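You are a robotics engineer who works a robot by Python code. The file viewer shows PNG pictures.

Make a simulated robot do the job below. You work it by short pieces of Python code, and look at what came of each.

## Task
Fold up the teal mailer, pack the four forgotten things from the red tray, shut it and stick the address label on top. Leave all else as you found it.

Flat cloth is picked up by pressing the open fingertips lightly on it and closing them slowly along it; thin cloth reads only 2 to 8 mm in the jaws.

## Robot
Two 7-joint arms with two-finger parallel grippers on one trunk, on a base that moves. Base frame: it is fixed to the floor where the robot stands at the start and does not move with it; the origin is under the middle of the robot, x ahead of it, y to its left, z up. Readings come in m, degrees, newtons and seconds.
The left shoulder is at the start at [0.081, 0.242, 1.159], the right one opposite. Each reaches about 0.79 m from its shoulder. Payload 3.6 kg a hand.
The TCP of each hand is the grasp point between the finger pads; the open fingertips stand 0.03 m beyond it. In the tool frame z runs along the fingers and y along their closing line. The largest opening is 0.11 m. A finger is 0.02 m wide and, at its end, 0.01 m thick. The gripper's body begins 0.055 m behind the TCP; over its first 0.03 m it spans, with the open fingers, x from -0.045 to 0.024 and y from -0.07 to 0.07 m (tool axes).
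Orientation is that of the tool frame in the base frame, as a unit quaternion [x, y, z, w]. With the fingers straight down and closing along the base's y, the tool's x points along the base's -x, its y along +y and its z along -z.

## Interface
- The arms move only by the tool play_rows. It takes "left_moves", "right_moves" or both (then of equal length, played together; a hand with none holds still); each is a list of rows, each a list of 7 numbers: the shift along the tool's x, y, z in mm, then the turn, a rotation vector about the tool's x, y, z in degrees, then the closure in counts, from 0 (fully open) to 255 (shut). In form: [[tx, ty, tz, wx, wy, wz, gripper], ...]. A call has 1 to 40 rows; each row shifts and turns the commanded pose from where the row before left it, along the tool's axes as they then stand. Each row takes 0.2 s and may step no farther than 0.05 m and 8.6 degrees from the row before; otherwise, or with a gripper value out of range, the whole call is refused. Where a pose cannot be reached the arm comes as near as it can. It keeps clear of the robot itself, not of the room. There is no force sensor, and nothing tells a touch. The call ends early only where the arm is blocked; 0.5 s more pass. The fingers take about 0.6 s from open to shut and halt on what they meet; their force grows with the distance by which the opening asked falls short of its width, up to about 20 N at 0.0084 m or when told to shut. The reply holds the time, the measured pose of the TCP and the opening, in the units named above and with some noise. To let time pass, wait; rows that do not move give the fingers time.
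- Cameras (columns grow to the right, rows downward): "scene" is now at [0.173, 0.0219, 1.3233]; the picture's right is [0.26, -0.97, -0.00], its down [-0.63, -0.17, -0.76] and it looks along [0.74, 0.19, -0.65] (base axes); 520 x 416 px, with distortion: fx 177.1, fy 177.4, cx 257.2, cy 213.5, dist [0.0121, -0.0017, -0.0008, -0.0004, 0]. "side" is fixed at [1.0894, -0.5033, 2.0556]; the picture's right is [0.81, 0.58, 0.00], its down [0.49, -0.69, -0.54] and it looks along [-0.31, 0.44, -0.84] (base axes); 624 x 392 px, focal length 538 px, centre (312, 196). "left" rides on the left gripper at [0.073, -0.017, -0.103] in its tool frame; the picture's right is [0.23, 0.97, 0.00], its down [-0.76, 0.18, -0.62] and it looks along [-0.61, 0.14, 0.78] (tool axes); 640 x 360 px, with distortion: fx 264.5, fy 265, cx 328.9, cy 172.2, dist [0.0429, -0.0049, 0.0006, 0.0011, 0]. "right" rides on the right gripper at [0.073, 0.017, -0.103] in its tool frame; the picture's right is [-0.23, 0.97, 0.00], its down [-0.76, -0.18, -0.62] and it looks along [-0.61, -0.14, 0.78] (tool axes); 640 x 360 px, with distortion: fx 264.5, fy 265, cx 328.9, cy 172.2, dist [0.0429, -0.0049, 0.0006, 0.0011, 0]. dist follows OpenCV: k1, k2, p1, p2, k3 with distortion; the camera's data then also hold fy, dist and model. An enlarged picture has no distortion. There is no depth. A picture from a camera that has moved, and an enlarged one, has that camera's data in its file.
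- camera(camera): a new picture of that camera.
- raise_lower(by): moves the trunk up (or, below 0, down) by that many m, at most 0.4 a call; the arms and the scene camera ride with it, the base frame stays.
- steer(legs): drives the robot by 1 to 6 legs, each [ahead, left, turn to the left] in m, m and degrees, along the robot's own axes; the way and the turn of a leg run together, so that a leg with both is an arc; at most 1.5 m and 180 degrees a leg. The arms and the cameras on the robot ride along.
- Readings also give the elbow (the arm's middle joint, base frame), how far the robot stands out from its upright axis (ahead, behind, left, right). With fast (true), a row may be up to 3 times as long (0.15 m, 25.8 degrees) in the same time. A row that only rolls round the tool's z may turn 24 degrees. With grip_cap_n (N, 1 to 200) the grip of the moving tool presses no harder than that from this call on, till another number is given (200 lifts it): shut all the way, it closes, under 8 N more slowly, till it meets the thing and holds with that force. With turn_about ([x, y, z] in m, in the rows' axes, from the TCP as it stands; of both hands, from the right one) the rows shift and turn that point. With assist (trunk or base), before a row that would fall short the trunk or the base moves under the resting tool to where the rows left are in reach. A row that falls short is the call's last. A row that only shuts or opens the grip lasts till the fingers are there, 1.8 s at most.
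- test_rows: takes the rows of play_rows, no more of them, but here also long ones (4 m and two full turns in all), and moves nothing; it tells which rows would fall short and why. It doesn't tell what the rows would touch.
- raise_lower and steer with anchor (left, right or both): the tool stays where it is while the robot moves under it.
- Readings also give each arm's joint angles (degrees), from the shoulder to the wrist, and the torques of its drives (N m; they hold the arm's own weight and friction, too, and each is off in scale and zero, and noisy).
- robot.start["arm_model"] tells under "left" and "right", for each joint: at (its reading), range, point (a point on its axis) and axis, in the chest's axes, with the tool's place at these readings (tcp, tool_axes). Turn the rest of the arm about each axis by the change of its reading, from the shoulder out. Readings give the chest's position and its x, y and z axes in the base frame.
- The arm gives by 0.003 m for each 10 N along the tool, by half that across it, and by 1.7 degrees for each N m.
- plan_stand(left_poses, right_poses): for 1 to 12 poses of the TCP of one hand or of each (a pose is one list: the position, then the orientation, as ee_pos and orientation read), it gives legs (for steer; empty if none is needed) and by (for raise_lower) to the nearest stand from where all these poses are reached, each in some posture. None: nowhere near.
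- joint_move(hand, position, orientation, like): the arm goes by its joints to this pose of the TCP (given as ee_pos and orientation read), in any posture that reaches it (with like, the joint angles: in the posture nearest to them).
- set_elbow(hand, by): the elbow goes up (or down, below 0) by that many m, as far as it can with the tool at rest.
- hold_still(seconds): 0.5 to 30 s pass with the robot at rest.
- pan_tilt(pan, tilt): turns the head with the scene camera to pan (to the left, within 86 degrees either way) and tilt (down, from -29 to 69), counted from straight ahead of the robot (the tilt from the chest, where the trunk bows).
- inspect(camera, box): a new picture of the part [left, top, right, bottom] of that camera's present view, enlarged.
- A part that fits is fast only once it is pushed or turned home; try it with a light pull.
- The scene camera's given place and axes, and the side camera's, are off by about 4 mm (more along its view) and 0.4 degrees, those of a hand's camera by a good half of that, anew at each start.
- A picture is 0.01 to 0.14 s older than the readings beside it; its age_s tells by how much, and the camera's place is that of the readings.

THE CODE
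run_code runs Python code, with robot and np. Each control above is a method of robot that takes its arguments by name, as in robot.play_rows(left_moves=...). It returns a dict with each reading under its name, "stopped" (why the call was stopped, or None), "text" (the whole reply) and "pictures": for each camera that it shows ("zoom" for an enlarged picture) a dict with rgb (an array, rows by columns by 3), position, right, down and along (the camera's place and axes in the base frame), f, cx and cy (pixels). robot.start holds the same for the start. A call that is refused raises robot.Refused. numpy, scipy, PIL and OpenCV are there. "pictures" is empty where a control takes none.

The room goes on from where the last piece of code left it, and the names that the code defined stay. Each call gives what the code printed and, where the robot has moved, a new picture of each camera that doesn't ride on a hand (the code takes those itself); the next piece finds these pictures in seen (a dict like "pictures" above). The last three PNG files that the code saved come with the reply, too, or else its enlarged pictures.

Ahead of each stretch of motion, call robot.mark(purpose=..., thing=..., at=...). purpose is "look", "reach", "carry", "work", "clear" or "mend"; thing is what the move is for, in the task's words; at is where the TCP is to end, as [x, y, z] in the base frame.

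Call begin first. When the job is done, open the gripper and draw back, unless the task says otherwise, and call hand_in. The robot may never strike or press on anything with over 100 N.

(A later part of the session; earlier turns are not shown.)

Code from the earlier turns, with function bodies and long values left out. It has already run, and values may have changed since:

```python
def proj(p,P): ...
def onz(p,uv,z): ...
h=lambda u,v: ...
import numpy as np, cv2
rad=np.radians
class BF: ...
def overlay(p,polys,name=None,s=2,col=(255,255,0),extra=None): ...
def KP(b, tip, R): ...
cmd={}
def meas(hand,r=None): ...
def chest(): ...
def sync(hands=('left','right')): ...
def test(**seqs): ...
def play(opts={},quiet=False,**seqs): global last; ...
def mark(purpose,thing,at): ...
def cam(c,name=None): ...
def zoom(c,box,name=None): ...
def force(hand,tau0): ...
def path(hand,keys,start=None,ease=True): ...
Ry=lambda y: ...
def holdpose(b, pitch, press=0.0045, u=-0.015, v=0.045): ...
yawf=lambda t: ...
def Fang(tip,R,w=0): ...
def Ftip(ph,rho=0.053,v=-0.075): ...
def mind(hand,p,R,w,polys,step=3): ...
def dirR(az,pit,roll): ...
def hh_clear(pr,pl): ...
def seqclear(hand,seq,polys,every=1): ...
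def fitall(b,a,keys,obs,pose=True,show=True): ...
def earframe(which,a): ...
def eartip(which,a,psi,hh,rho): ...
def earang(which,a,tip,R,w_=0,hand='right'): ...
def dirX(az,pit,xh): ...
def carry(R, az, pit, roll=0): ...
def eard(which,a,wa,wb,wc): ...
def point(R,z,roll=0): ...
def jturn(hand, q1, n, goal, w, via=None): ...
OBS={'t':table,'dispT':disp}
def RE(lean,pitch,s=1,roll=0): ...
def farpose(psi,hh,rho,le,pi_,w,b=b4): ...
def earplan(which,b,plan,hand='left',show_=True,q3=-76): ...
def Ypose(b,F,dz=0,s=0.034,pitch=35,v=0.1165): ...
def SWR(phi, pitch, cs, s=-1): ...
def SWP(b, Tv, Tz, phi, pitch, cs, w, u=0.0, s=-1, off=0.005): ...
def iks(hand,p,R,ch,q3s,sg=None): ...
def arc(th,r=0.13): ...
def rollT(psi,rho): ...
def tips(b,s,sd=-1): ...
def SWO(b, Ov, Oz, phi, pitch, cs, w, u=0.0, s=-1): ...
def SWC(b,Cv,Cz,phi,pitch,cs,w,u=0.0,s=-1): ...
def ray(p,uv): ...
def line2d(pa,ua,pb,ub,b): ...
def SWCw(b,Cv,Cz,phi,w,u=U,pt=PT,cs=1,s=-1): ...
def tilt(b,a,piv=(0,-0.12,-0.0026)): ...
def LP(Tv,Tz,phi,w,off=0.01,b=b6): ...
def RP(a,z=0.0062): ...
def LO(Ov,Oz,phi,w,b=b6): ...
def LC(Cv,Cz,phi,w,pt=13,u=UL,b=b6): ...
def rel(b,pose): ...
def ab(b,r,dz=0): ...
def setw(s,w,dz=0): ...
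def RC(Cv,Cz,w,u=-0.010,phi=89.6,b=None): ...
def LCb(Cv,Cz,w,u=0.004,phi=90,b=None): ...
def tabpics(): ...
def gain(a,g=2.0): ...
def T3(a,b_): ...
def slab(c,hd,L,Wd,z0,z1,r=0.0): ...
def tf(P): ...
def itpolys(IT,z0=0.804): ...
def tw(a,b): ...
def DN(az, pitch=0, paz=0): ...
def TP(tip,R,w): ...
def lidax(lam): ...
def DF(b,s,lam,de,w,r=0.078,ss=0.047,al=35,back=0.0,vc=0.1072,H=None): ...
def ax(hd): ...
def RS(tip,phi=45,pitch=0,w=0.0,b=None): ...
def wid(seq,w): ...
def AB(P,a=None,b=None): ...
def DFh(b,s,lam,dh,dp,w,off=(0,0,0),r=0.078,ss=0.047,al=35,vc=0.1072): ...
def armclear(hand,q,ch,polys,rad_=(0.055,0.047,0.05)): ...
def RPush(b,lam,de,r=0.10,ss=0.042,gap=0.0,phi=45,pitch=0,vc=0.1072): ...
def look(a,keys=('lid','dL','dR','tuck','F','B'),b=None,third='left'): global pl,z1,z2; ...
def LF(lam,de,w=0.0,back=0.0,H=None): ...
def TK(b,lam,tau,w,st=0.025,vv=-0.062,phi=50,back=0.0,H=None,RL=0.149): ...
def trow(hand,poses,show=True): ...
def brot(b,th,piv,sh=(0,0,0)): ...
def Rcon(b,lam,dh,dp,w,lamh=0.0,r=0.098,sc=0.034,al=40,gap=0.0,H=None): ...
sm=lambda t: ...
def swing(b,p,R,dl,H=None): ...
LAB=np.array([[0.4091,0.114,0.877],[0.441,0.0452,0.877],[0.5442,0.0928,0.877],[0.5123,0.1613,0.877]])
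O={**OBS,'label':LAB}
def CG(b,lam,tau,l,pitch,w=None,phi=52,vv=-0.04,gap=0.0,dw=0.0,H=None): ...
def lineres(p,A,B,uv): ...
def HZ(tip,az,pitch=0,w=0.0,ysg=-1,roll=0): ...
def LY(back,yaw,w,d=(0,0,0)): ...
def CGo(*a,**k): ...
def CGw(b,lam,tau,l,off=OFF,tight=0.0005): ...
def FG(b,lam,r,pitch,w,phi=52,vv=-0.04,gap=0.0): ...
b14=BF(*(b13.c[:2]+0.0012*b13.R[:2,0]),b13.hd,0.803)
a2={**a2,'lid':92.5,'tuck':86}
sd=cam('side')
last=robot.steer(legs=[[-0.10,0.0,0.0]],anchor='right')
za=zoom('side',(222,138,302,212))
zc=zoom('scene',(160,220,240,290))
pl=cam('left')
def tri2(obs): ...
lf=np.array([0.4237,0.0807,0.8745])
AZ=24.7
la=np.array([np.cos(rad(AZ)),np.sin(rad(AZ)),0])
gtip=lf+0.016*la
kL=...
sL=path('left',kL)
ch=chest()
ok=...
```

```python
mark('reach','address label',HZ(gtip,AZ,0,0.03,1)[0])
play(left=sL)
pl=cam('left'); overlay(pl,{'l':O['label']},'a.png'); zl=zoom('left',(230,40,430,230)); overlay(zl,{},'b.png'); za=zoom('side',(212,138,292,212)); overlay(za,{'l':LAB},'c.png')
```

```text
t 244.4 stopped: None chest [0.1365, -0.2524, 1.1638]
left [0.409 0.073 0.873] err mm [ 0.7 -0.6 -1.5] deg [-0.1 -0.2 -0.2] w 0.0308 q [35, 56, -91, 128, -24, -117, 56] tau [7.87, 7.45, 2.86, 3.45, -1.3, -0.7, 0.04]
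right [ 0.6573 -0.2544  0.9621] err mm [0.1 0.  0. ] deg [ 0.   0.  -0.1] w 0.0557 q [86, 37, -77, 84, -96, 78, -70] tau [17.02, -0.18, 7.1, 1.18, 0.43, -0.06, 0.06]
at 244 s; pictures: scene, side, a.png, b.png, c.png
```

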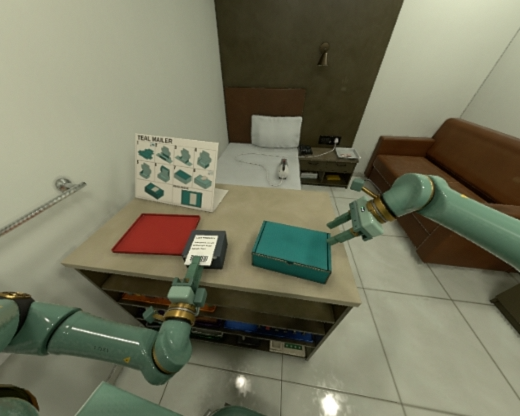

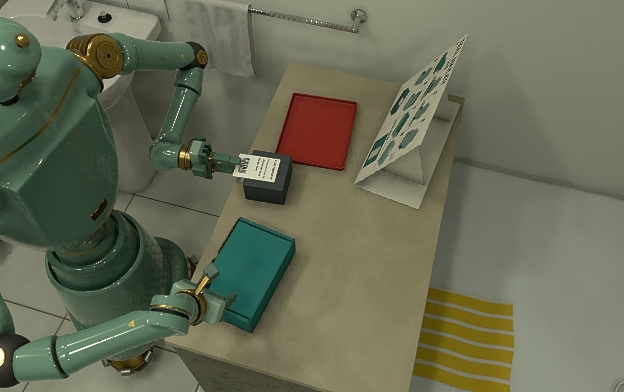

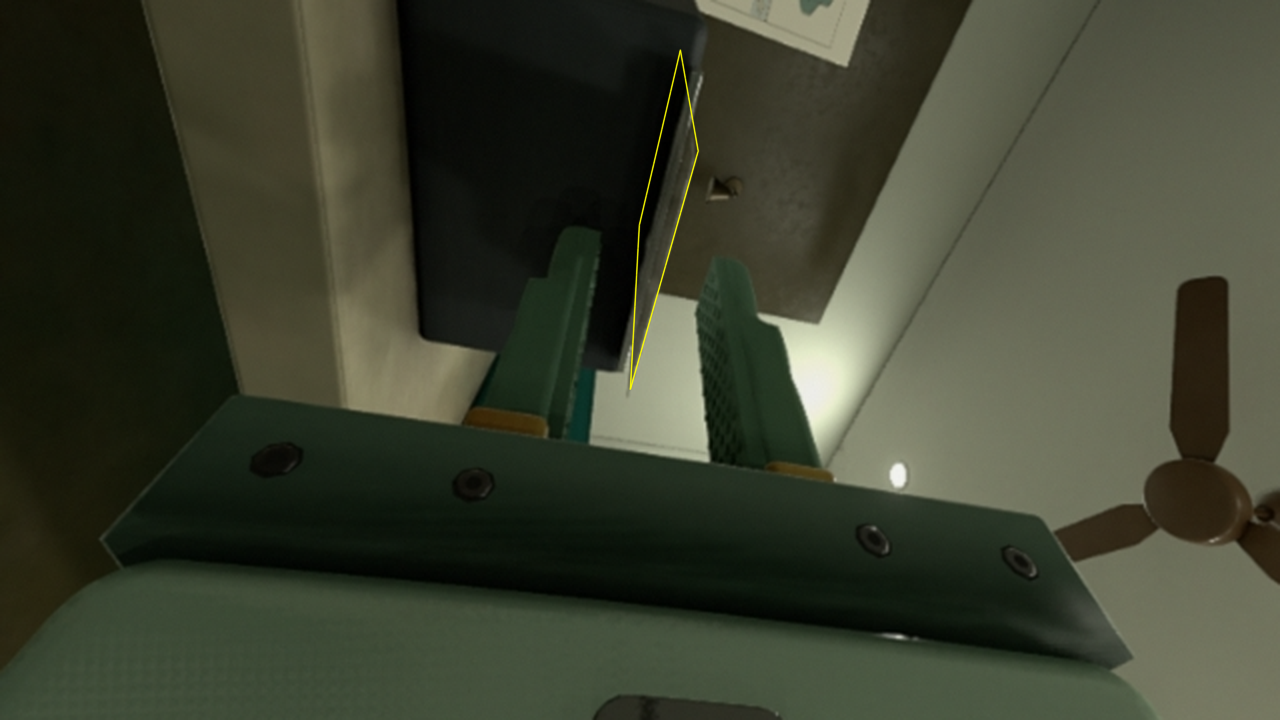

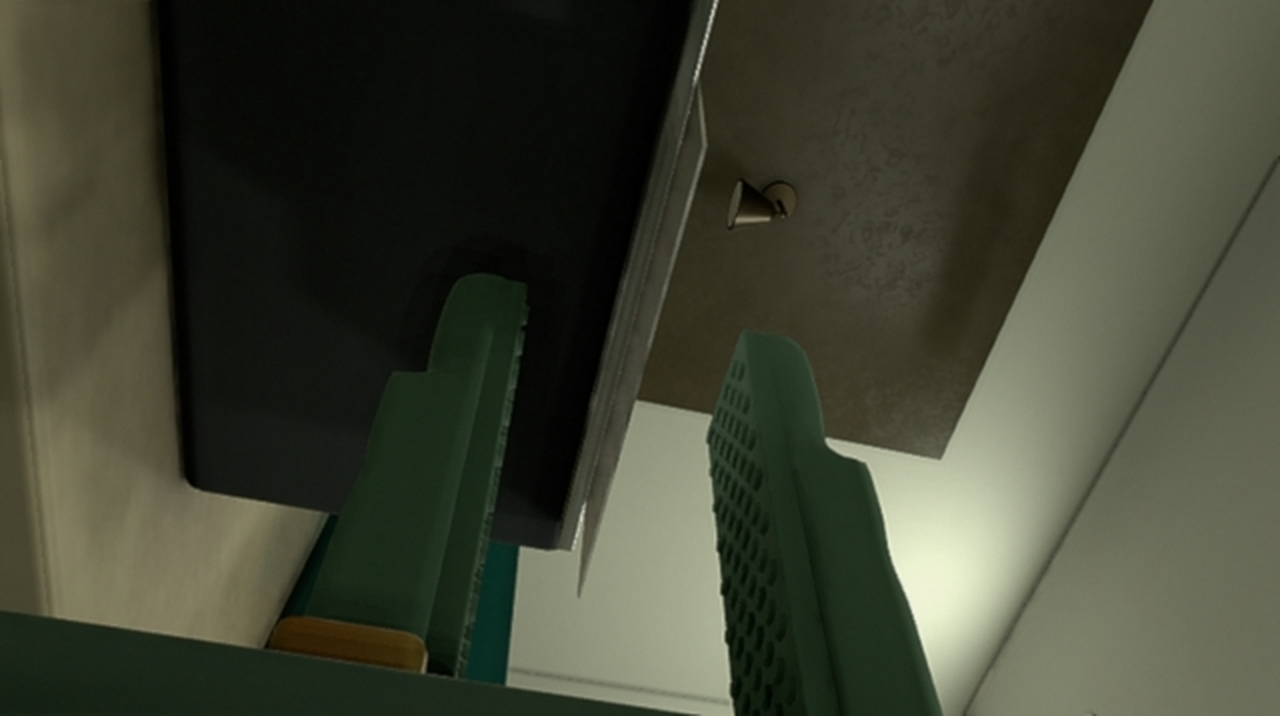

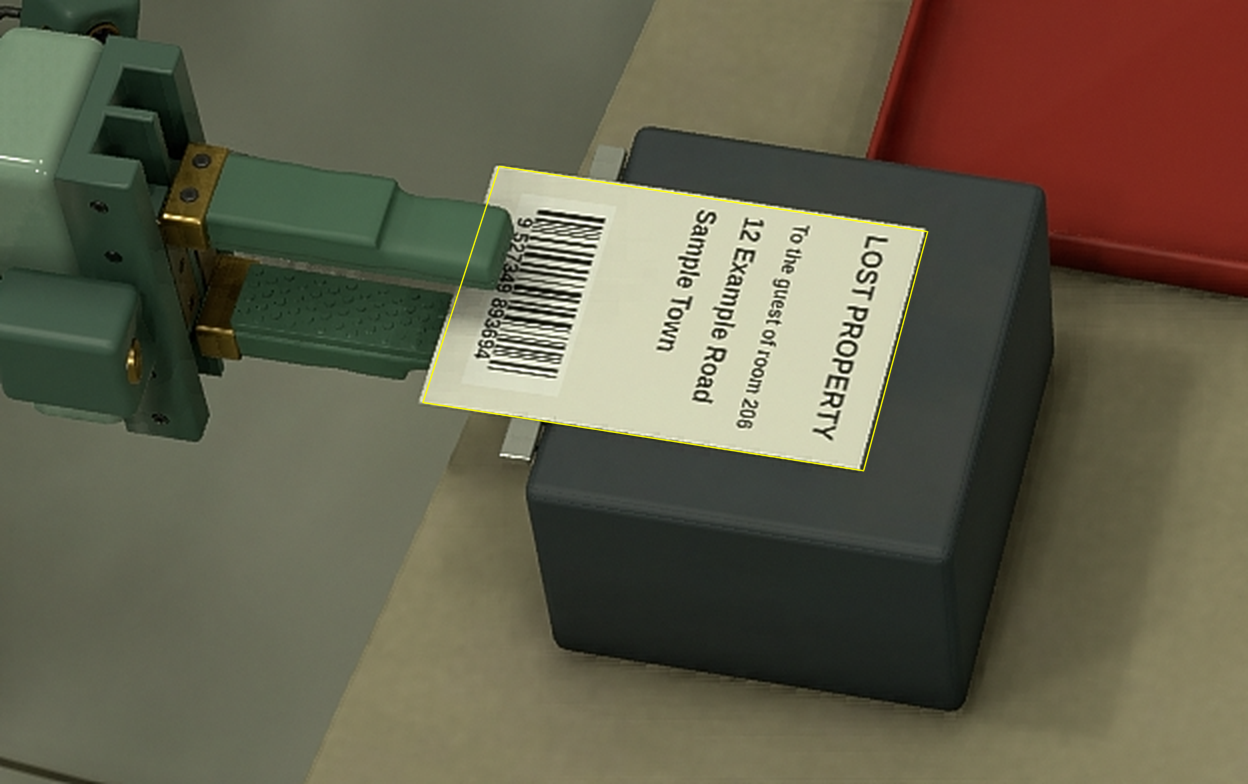

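```python
pm,Rm_=meas('left'); w_=last['left_gripper_width']
for y in(-w_/2,w_/2): print('tip',(proj(zl,pm+Rm_@[0.01,y,0.03])[0]*2).round(0),(proj(zl,pm+Rm_@[-0.01,y,0.03])[0]*2).round(0))
for z in(0.873,0.875):
    print(z,[(proj(zl,np.r_[c[:2],z])[0]*2).round(0) for c in O['label'][:2]])
# seen: lower tip (527,283), upper tip (745,331)/(708,437); label FL (707,148), FR (580,596)
for uv,x in(((707,148),0.038),((580,596),-0.038)):
    d=Rm_.T@ray(zl,h(*uv)); o=Rm_.T@(np.array(zl['position'])-pm); t=(0.016-o[2])/d[2]; print('label corner in tool',(o+t*d).round(4))
for uv in((527,283),(745,331)):
    d=Rm_.T@ray(zl,h(*uv)); o=Rm_.T@(np.array(zl['position'])-pm); t=(0.03-o[2])/d[2]; print('tip in tool',(o+t*d).round(4))
```

```text
tip [539. 268.] [517. 384.]
tip [744. 312.] [707. 421.]
0.873 [array([700., 129.]), array([575., 581.])]
0.875 [array([717., 133.]), array([587., 583.])]
label corner in tool [0.0368 0.0014 0.016 ]
label corner in tool [-0.0393  0.0011  0.016 ]
tip in tool [ 0.0073 -0.0167  0.03  ]
tip in tool [0.007  0.0165 0.03  ]
at 244 s; pictures: none, as the robot has not moved
```

```python
gt=gtip+[0,0,0.0025]+0.001*la
play(left=[HZ(gt,AZ,0,0.012,1),HZ(gt,AZ,0,0.0,1)],quiet=True); print(last['left_gripper_width'],last['left_ee_pos'])
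pg=meas('left'); tau0=np.array(last['left_joint torques'])
mark('carry','address label',HZ(b14.p(-0.040,-0.018,0.09),10,0,0,1)[0])
play(left=[HZ(gt+[0,0,d]-e*la,AZ,0,0.0,1) for d,e in((0.005,0),(0.015,0.001),(0.03,0.002))]); print(force('left',tau0))
pl=cam('left'); overlay(pl,{},'a.png'); za=zoom('side',(212,128,292,202)); overlay(za,{'l':LAB},'c.png'); zc=zoom('scene',(160,220,240,290)); overlay(zc,{},'b.png')
```

```text
0.0001 [0.4122, 0.0752, 0.878]
t 246.1 stopped: None chest [0.1365, -0.252, 1.1629]
left [0.4119 0.0741 0.9068] err mm [ 1.8 -0.3 -0.2] deg [-0.2 -0.1 -0.1] w 0.0001 q [38, 59, -90, 135, -20, -118, 53] tau [8.19, 6.13, 3.15, 2.94, -1.42, -0.7, 0.09]
right [ 0.6573 -0.2543  0.9619] err mm [ 0.1  0.1 -0.2] deg [-0.   0.2  0.1] w 0.0557 q [86, 37, -77, 84, -96, 78, -70] tau [17.16, 0.05, 7.35, 1.34, 0.38, -0.13, 0.09]
[1.9 2.2 1.7]
at 246 s; pictures: scene, side, a.png, c.png, b.png
```

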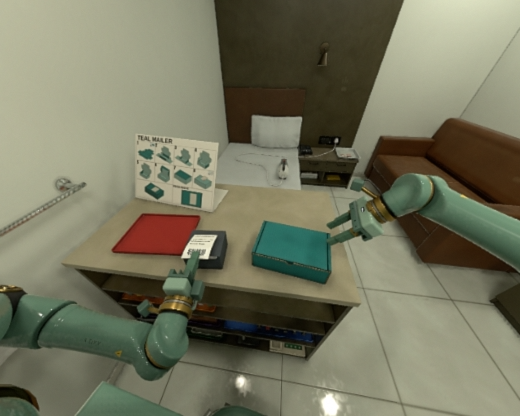

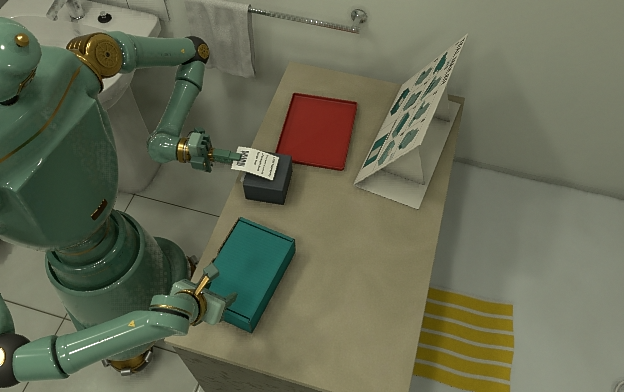

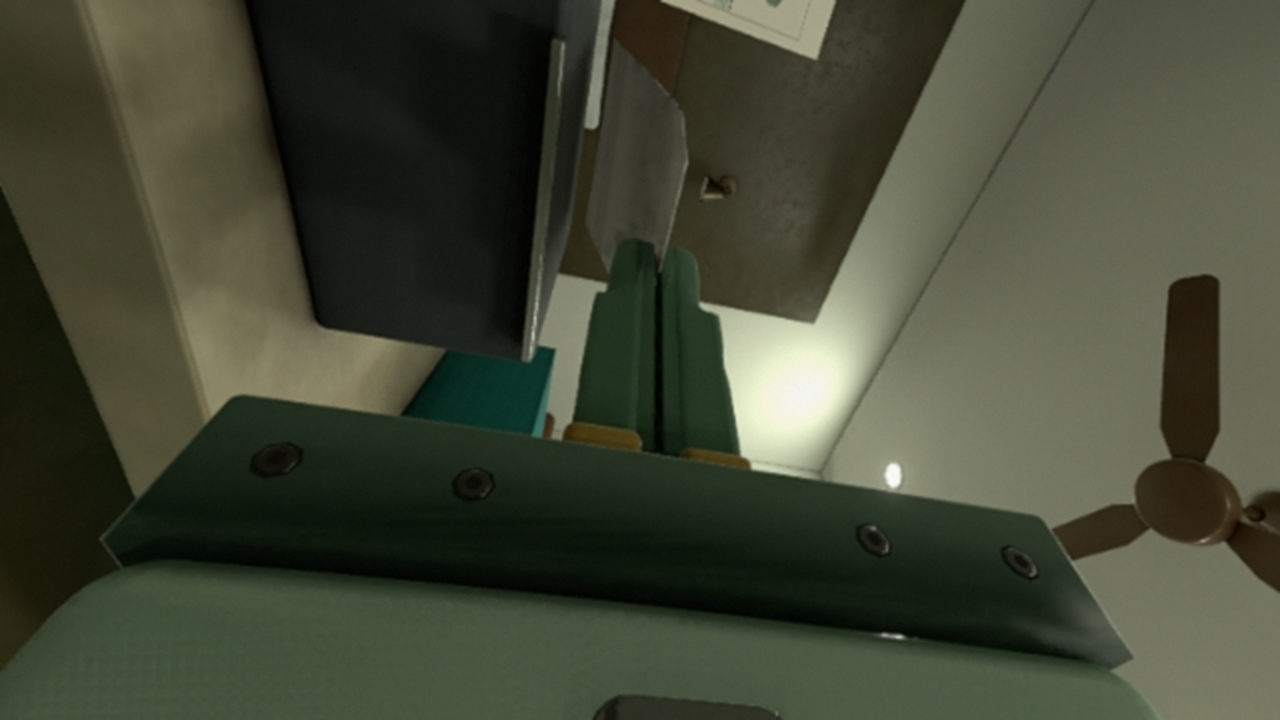

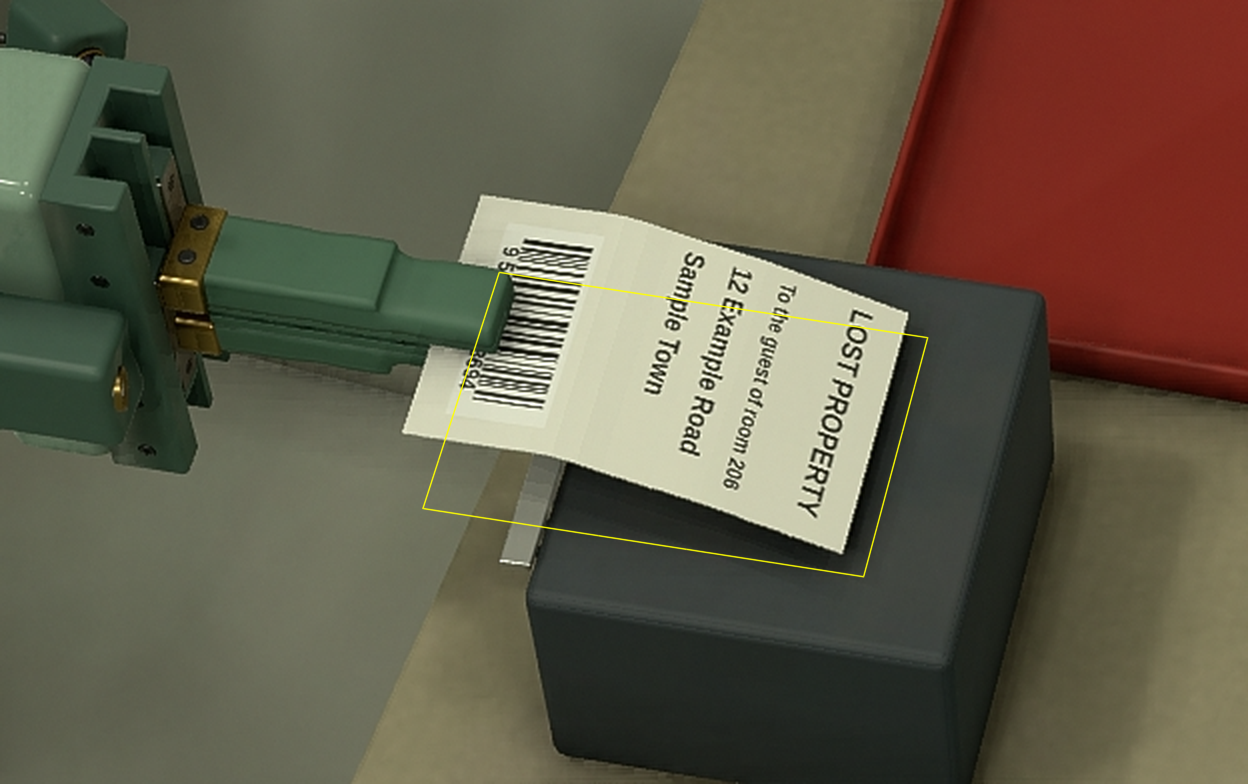

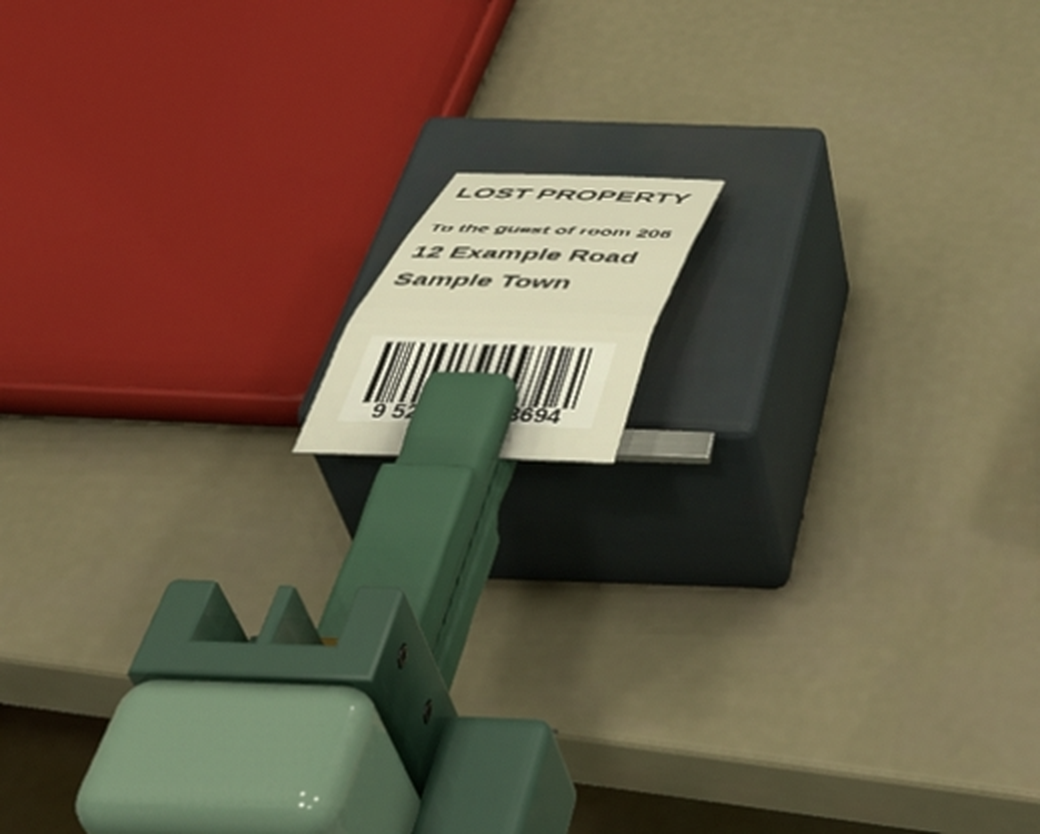

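```python
pm,Rm_=meas('left'); LT={}
for n,o in dict(FR=[(zc,h(615,463)),(za,h(403,432))],FL=[(zc,h(293,452)),(za,h(481,195))],H1R=[(zc,h(656,327)),(za,h(556,457))],H1L=[(zc,h(345,318)),(za,h(621,214))],BR=[(zc,h(724,180)),(za,h(843,552))],BL=[(zc,h(457,173)),(za,h(908,312))]).items():
    x,r=tri2(o); LT[n]=Rm_.T@(x-pm); print(n,x.round(4),LT[n].round(4),r)
z1=zoom('scene',(235,205,345,300)); z2=zoom('side',(180,208,305,340)); P=b14.polys({**a2,'lid':92}); ks=('lid','F','brL','brR')
overlay(z1,{k:P[k] for k in ks},'a.png'); overlay(z2,{k:P[k] for k in ks},'b.png')
```

```text
FR [0.4391 0.0455 0.9075] [-0.0373  0.0006  0.0129] [0.1, 0.3]
FL [0.4072 0.1146 0.9076] [0.0388 0.0009 0.0125] [0.1, 0.3]
H1R [0.4752 0.0613 0.9084] [-0.0379  0.0014  0.0522] [0.0, 0.1]
H1L [0.4413 0.1298 0.9105] [0.0384 0.0038 0.0499] [0.4, 1.1]
BR [0.539  0.0919 0.8847] [-0.0365 -0.0223  0.123 ] [0.0, 0.1]
BL [0.5071 0.1605 0.8847] [ 0.0391 -0.022   0.1224] [0.0, 0.0]
at 246 s; pictures: a.png, b.png
```

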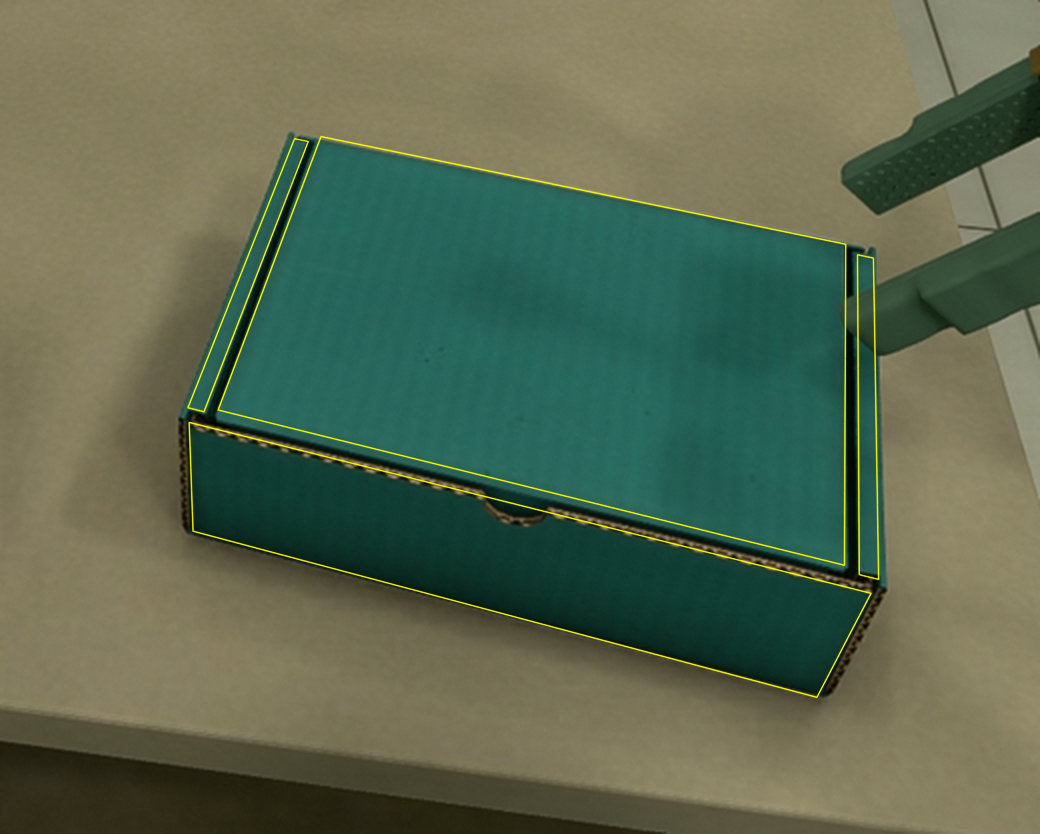

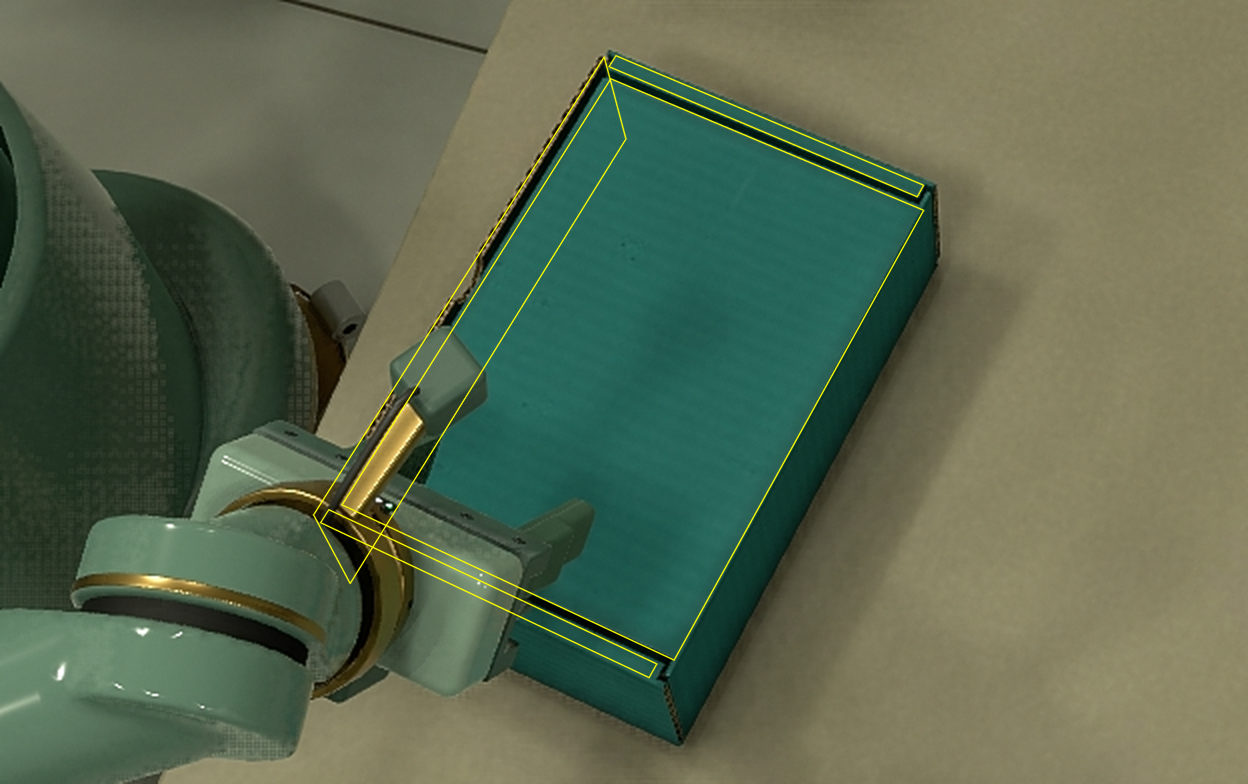

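```python
HD=10.3; b15=BF(b14.c[0],b14.c[1]-0.0003,HD,0.803); ZL=0.0725
def LP(u,hz,pitch,w=0.0,v=-0.019): return HZ(b15.p(u,v,ZL+hz),HD,pitch,w,1)
def RP(u,hz,v=-0.018,phi=64):
    R=b15.R.T@RS([0,0,0],phi,0,b=b15)[1]; rr=0.002
    return (*KP(b15,np.array([u,v,ZL+hz+rr])+R[:,0]*(0.01-rr)+R[:,2]*rr,R),0.0)
t0=cmd['left'][0]+0.03*cmd['left'][1][:,2]
kL=[(*HZ(t0+[0.012,-0.030,0.012],22.5,0,0,1),2),(*HZ(b15.p(-0.042,0.03,ZL+0.044),13,0,0,1),6),(*LP(-0.035,0.034,0),3)]
sL=path('left',kL); n=len(sL)
sR=path('right',[(*RP(0.036,0.05,v=-0.075,phi=60),n)]); sR=[(p,R,0.0) for p,R,w in sR]
P=b15.polys({**a2,'lid':92}); seqclear('left',sL,{**{k:v for k,v in O.items() if k!='label'},'F':P['F'],'lid':P['lid'],'SL':P['SL']})
print([round((s[0]+s[1]@[0,-0.022,0.1227])[2],3) for s in sL], min(hh_clear(a_,b_) for a_,b_ in zip(sR,sL)))
print(test(left=sL+[LP(-0.0373,0.0125,9),LP(-0.085,0.025,9)],right=sR+[RP(0.038,0.01),RP(0.038,-0.003)]))
```

```text
0:dispT.35/t.79 1:dispT.39/t.81 2:dispT.38/t.77 3:dispT.44/t.69 4:SL.38/t.60 5:F.35/t.54 6:F.30/t.53 7:lid.30/F.52 8:lid.27/F.48 9:lid.23/F.46 10:lid.20/t.44
[np.float64(0.892), np.float64(0.897), np.float64(0.897), np.float64(0.897), np.float64(0.897), np.float64(0.897), np.float64(0.897), np.float64(0.898), np.float64(0.895), np.float64(0.89), np.float64(0.888)] 0.06942009160474966
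left_moves 13 max step 49 mm 9.0 deg
right_moves 13 max step 71 mm 4.0 deg
every row is in reach
True
at 246 s; pictures: scene, side
```

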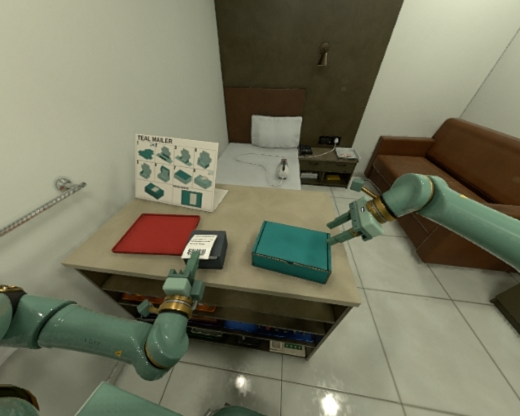

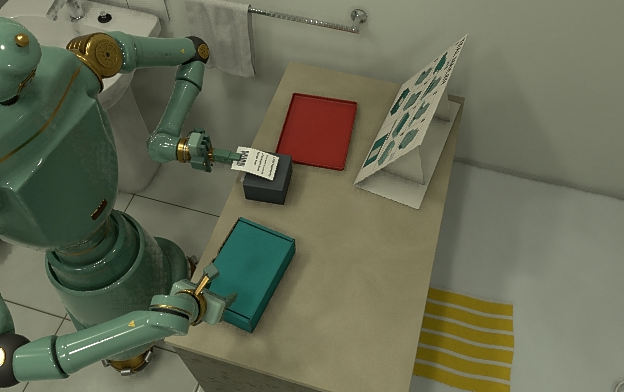

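```python
mark('carry','address label',LP(-0.0373,0.0125,9)[0])
play(left=sL,right=sR)
TG=np.array([b15.p(u,v,ZL) for u,v in((-0.056,0.020),(-0.056,-0.056),(0.058,-0.056),(0.058,0.020))])
def look2():
    global z1,z2,pl
    z1=zoom('scene',(235,205,345,300)); z2=zoom('side',(170,208,295,340)); pl=zoom('left',(200,0,460,230)); P=b15.polys({**a2,'lid':92}); Q={'t':TG,'lid':P['lid']+[0,0,0.0013]}
    overlay(z1,Q,'a.png'); overlay(z2,Q,'b.png'); overlay(pl,Q,'c.png')
look2()
```

```text
t 249.3 stopped: None chest [0.1366, -0.2521, 1.163]
left [ 0.5732 -0.1742  0.9081] err mm [ 1.5 -0.  -1.4] deg [-0.4  0.2  0.1] w 0.0001 q [54, 12, -92, 102, -11, -109, 36] tau [15.86, -3.26, 4.93, 2.8, -1.44, -0.52, 0.07]
right [ 0.6824 -0.2191  0.9565] err mm [ 0.1 -0.9  0.8] deg [ 0.1  0.1 -0. ] w 0.0002 q [91, 26, -82, 70, -100, 83, -72] tau [18.1, -0.83, 6.2, 1.37, 0.31, -0.08, 0.14]
at 249 s; pictures: scene, side, a.png, b.png, c.png
```

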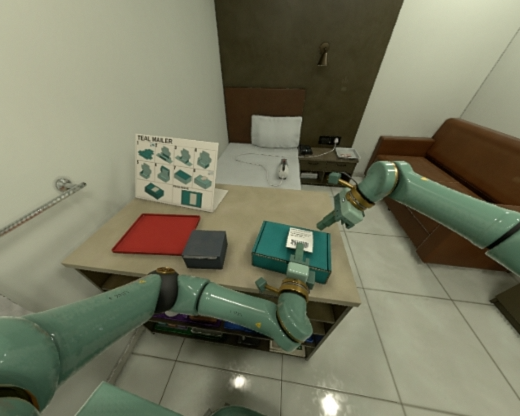

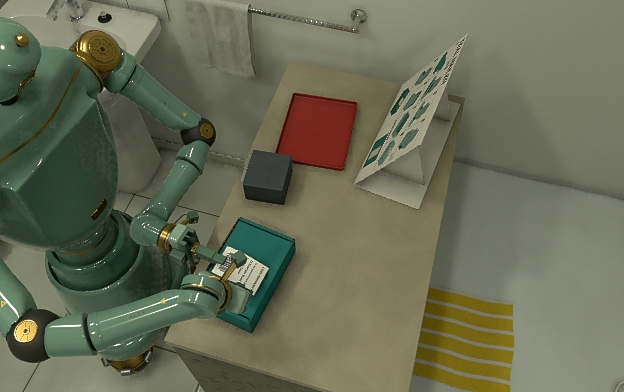

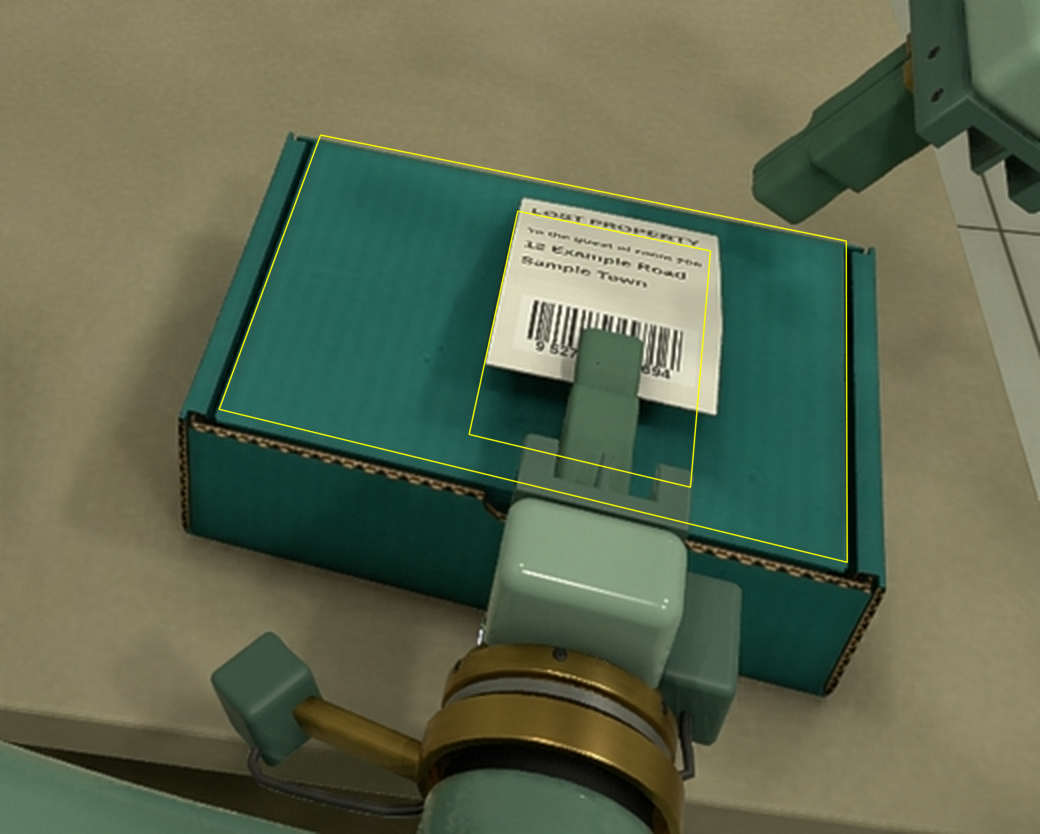

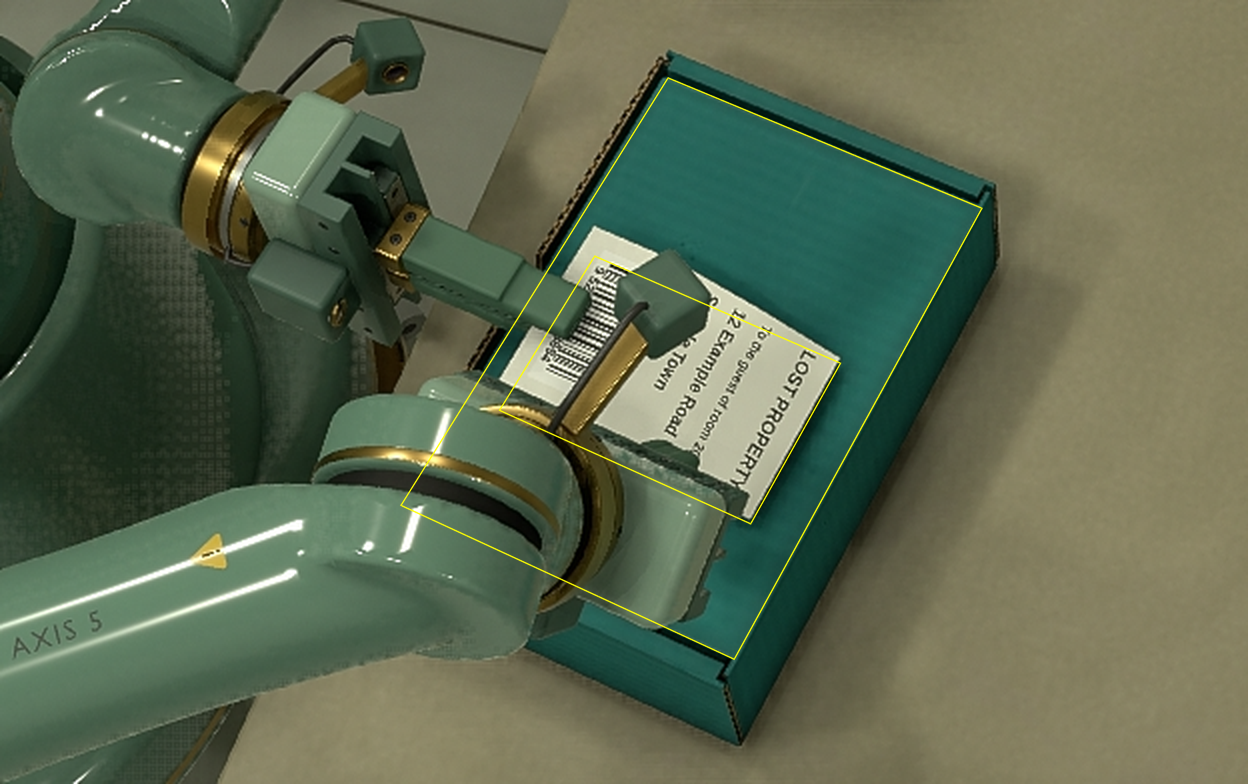

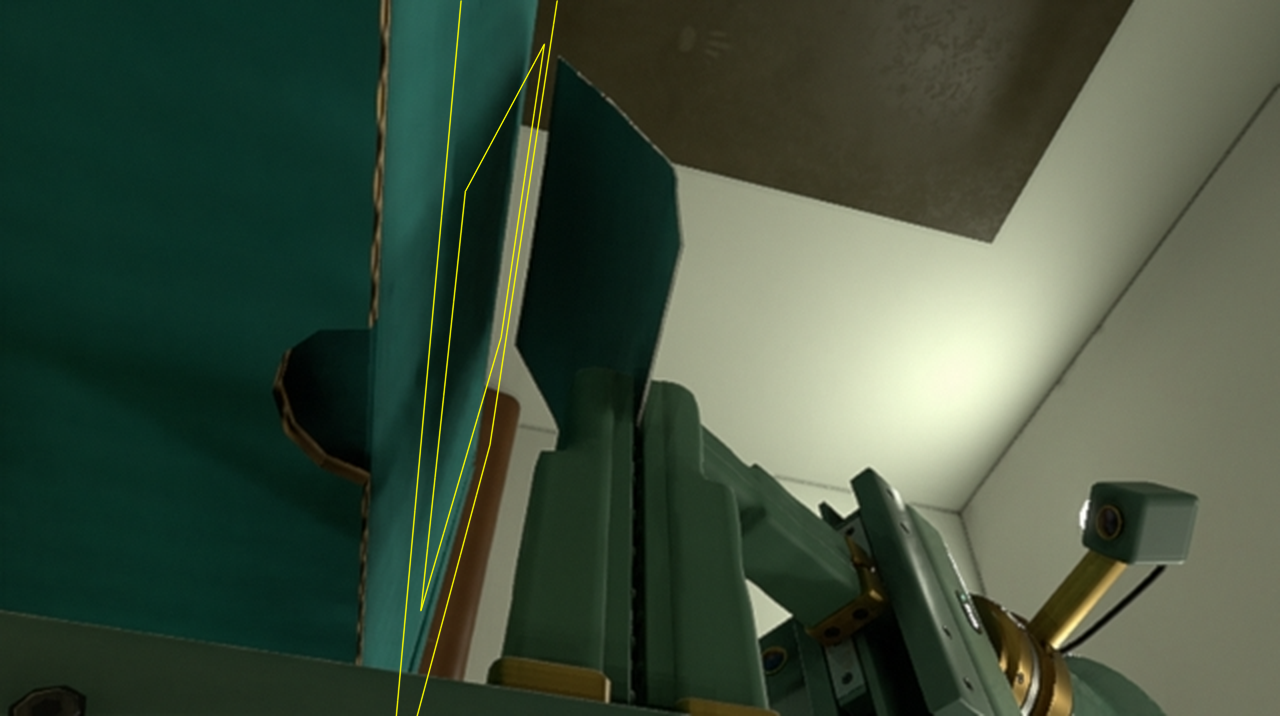

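```python
def onu(p,uv,u,b=b15):
    o=b.inv(np.array(p['position'])); d=b.R.T@ray(p,uv); return o+d*(u-o[0])/d[0]
print('cam',b15.inv(np.array(pl['position'])).round(4))
for uv in((386,5),(373,320),(361,650)): print('front top',onu(pl,h(*uv),-0.0783).round(4))
for uv in((537,2),(510,200),(490,385),(422,640)): print('back edge',onu(pl,h(*uv),0.078).round(4))
for uv in((558,56),(516,346)): print('label far',onu(pl,h(*uv),0.058).round(4))
print('notch bottom',onu(pl,h(278,392),-0.0783).round(4))
for n,o in dict(BL=[(z1,h(521,198)),(z2,h(840,357)),(pl,h(558,56))],BR=[(z1,h(717,236)),(z2,h(750,517)),(pl,h(516,346))],FL=[(z1,h(486,364)),(z2,h(595,227)),(pl,h(682,243))]).items():
    x,r=tri2(o); x2,r2=tri2(o[:2]); print(n,b15.inv(x).round(4),r,b15.inv(x2).round(4))
for n,o in dict(lidBL=[(z1,h(321,139)),(z2,h(981,205))],lidBR=[(z1,h(846,245)),(z2,h(733,657))],lidFL=[(z1,h(218,414)),(z2,h(667,78))],wallFL=[(z1,h(190,421)),(z2,h(663,59))]).items():
    x,r=tri2(o); print(n,b15.inv(x).round(4),r)
```

```text
cam [-0.1669  0.0566  0.0866]
front top [-0.0783  0.0419  0.0666]
front top [-0.0783  0.011   0.0667]
front top [-0.0783 -0.0438  0.0671]
back edge [0.078  0.0254 0.068 ]
back edge [ 0.078  -0.0236  0.0681]
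back edge [ 0.078  -0.0837  0.0699]
back edge [ 0.078  -0.2091  0.0572]
label far [0.058  0.0184 0.076 ]
label far [ 0.058  -0.0578  0.0771]
notch bottom [-0.0783 -0.001   0.056 ]
BL [0.0596 0.0187 0.0765] [1.8, 2.5, 0.8] [0.0585 0.0197 0.0796]
BR [ 0.0592 -0.0577  0.0776] [1.9, 2.6, 0.9] [ 0.0586 -0.0566  0.0807]
FL [-0.0494  0.0183  0.1024] [1.0, 2.1, 0.5] [-0.0503  0.0187  0.1049]
lidBL [0.0773 0.1072 0.0721] [0.6, 1.4]
lidBR [ 0.0773 -0.107   0.072 ] [0.3, 0.7]
lidFL [-0.0714  0.1074  0.0705] [0.1, 0.2]
wallFL [-0.0774  0.1157  0.0707] [0.2, 0.6]
at 249 s; pictures: none, as the robot has not moved
```

```python
sL=[LP(-0.0352,0.028,1),LP(-0.036,0.021,3),LP(-0.0372,0.0155,6.5),LP(-0.038,0.0125,9)]; sL+= [sL[-1]]*4
sR=[RP(0.036,0.047,v=-0.066,phi=61),RP(0.037,0.040,v=-0.050,phi=62),RP(0.038,0.030,v=-0.033,phi=63),RP(0.038,0.019,v=-0.021),RP(0.038,0.008),RP(0.038,0.0),RP(0.038,-0.005),RP(0.038,-0.005)]
P=b15.polys({**a2,'lid':92}); seqclear('left',sL[2:4],{'F':P['F'],'lid':P['lid'],'t':OBS['t']}); print(min(hh_clear(a_,b_) for a_,b_ in zip(sR,sL)))
tau0=np.array(last['right_joint torques'])
if test(left=sL,right=sR):
    mark('work','address label',sR[-1][0]); play(left=sL,right=sR); print(force('right',tau0))
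look2()
```

```text
0:lid.5/t.36 1:lid.3/t.37
0.05602191136691651
left_moves 8 max step 6 mm 3.5 deg
right_moves 8 max step 20 mm 1.0 deg
every row is in reach
t 251.0 stopped: None chest [0.135, -0.2524, 1.1638]
left [ 0.5702 -0.1748  0.8924] err mm [ 1.1 -0.1 -0.3] deg [ 0.1 -0.2 -0. ] w 0.0001 q [53, 12, -88, 104, -4, -108, 32] tau [15.09, -4.91, 4.22, 3.4, -1.51, -0.61, 0.03]
right [ 0.6738 -0.1583  0.9049] err mm [0.1 1.5 3.7] deg [-0.   0.3  0.1] w 0.0002 q [89, 14, -86, 60, -104, 80, -69] tau [15.26, -0.06, 3.56, -0.12, -0.52, -0.38, 0.06]
[-3.3 -1.   7.7]
at 251 s; pictures: scene, side, a.png, b.png, c.png
```

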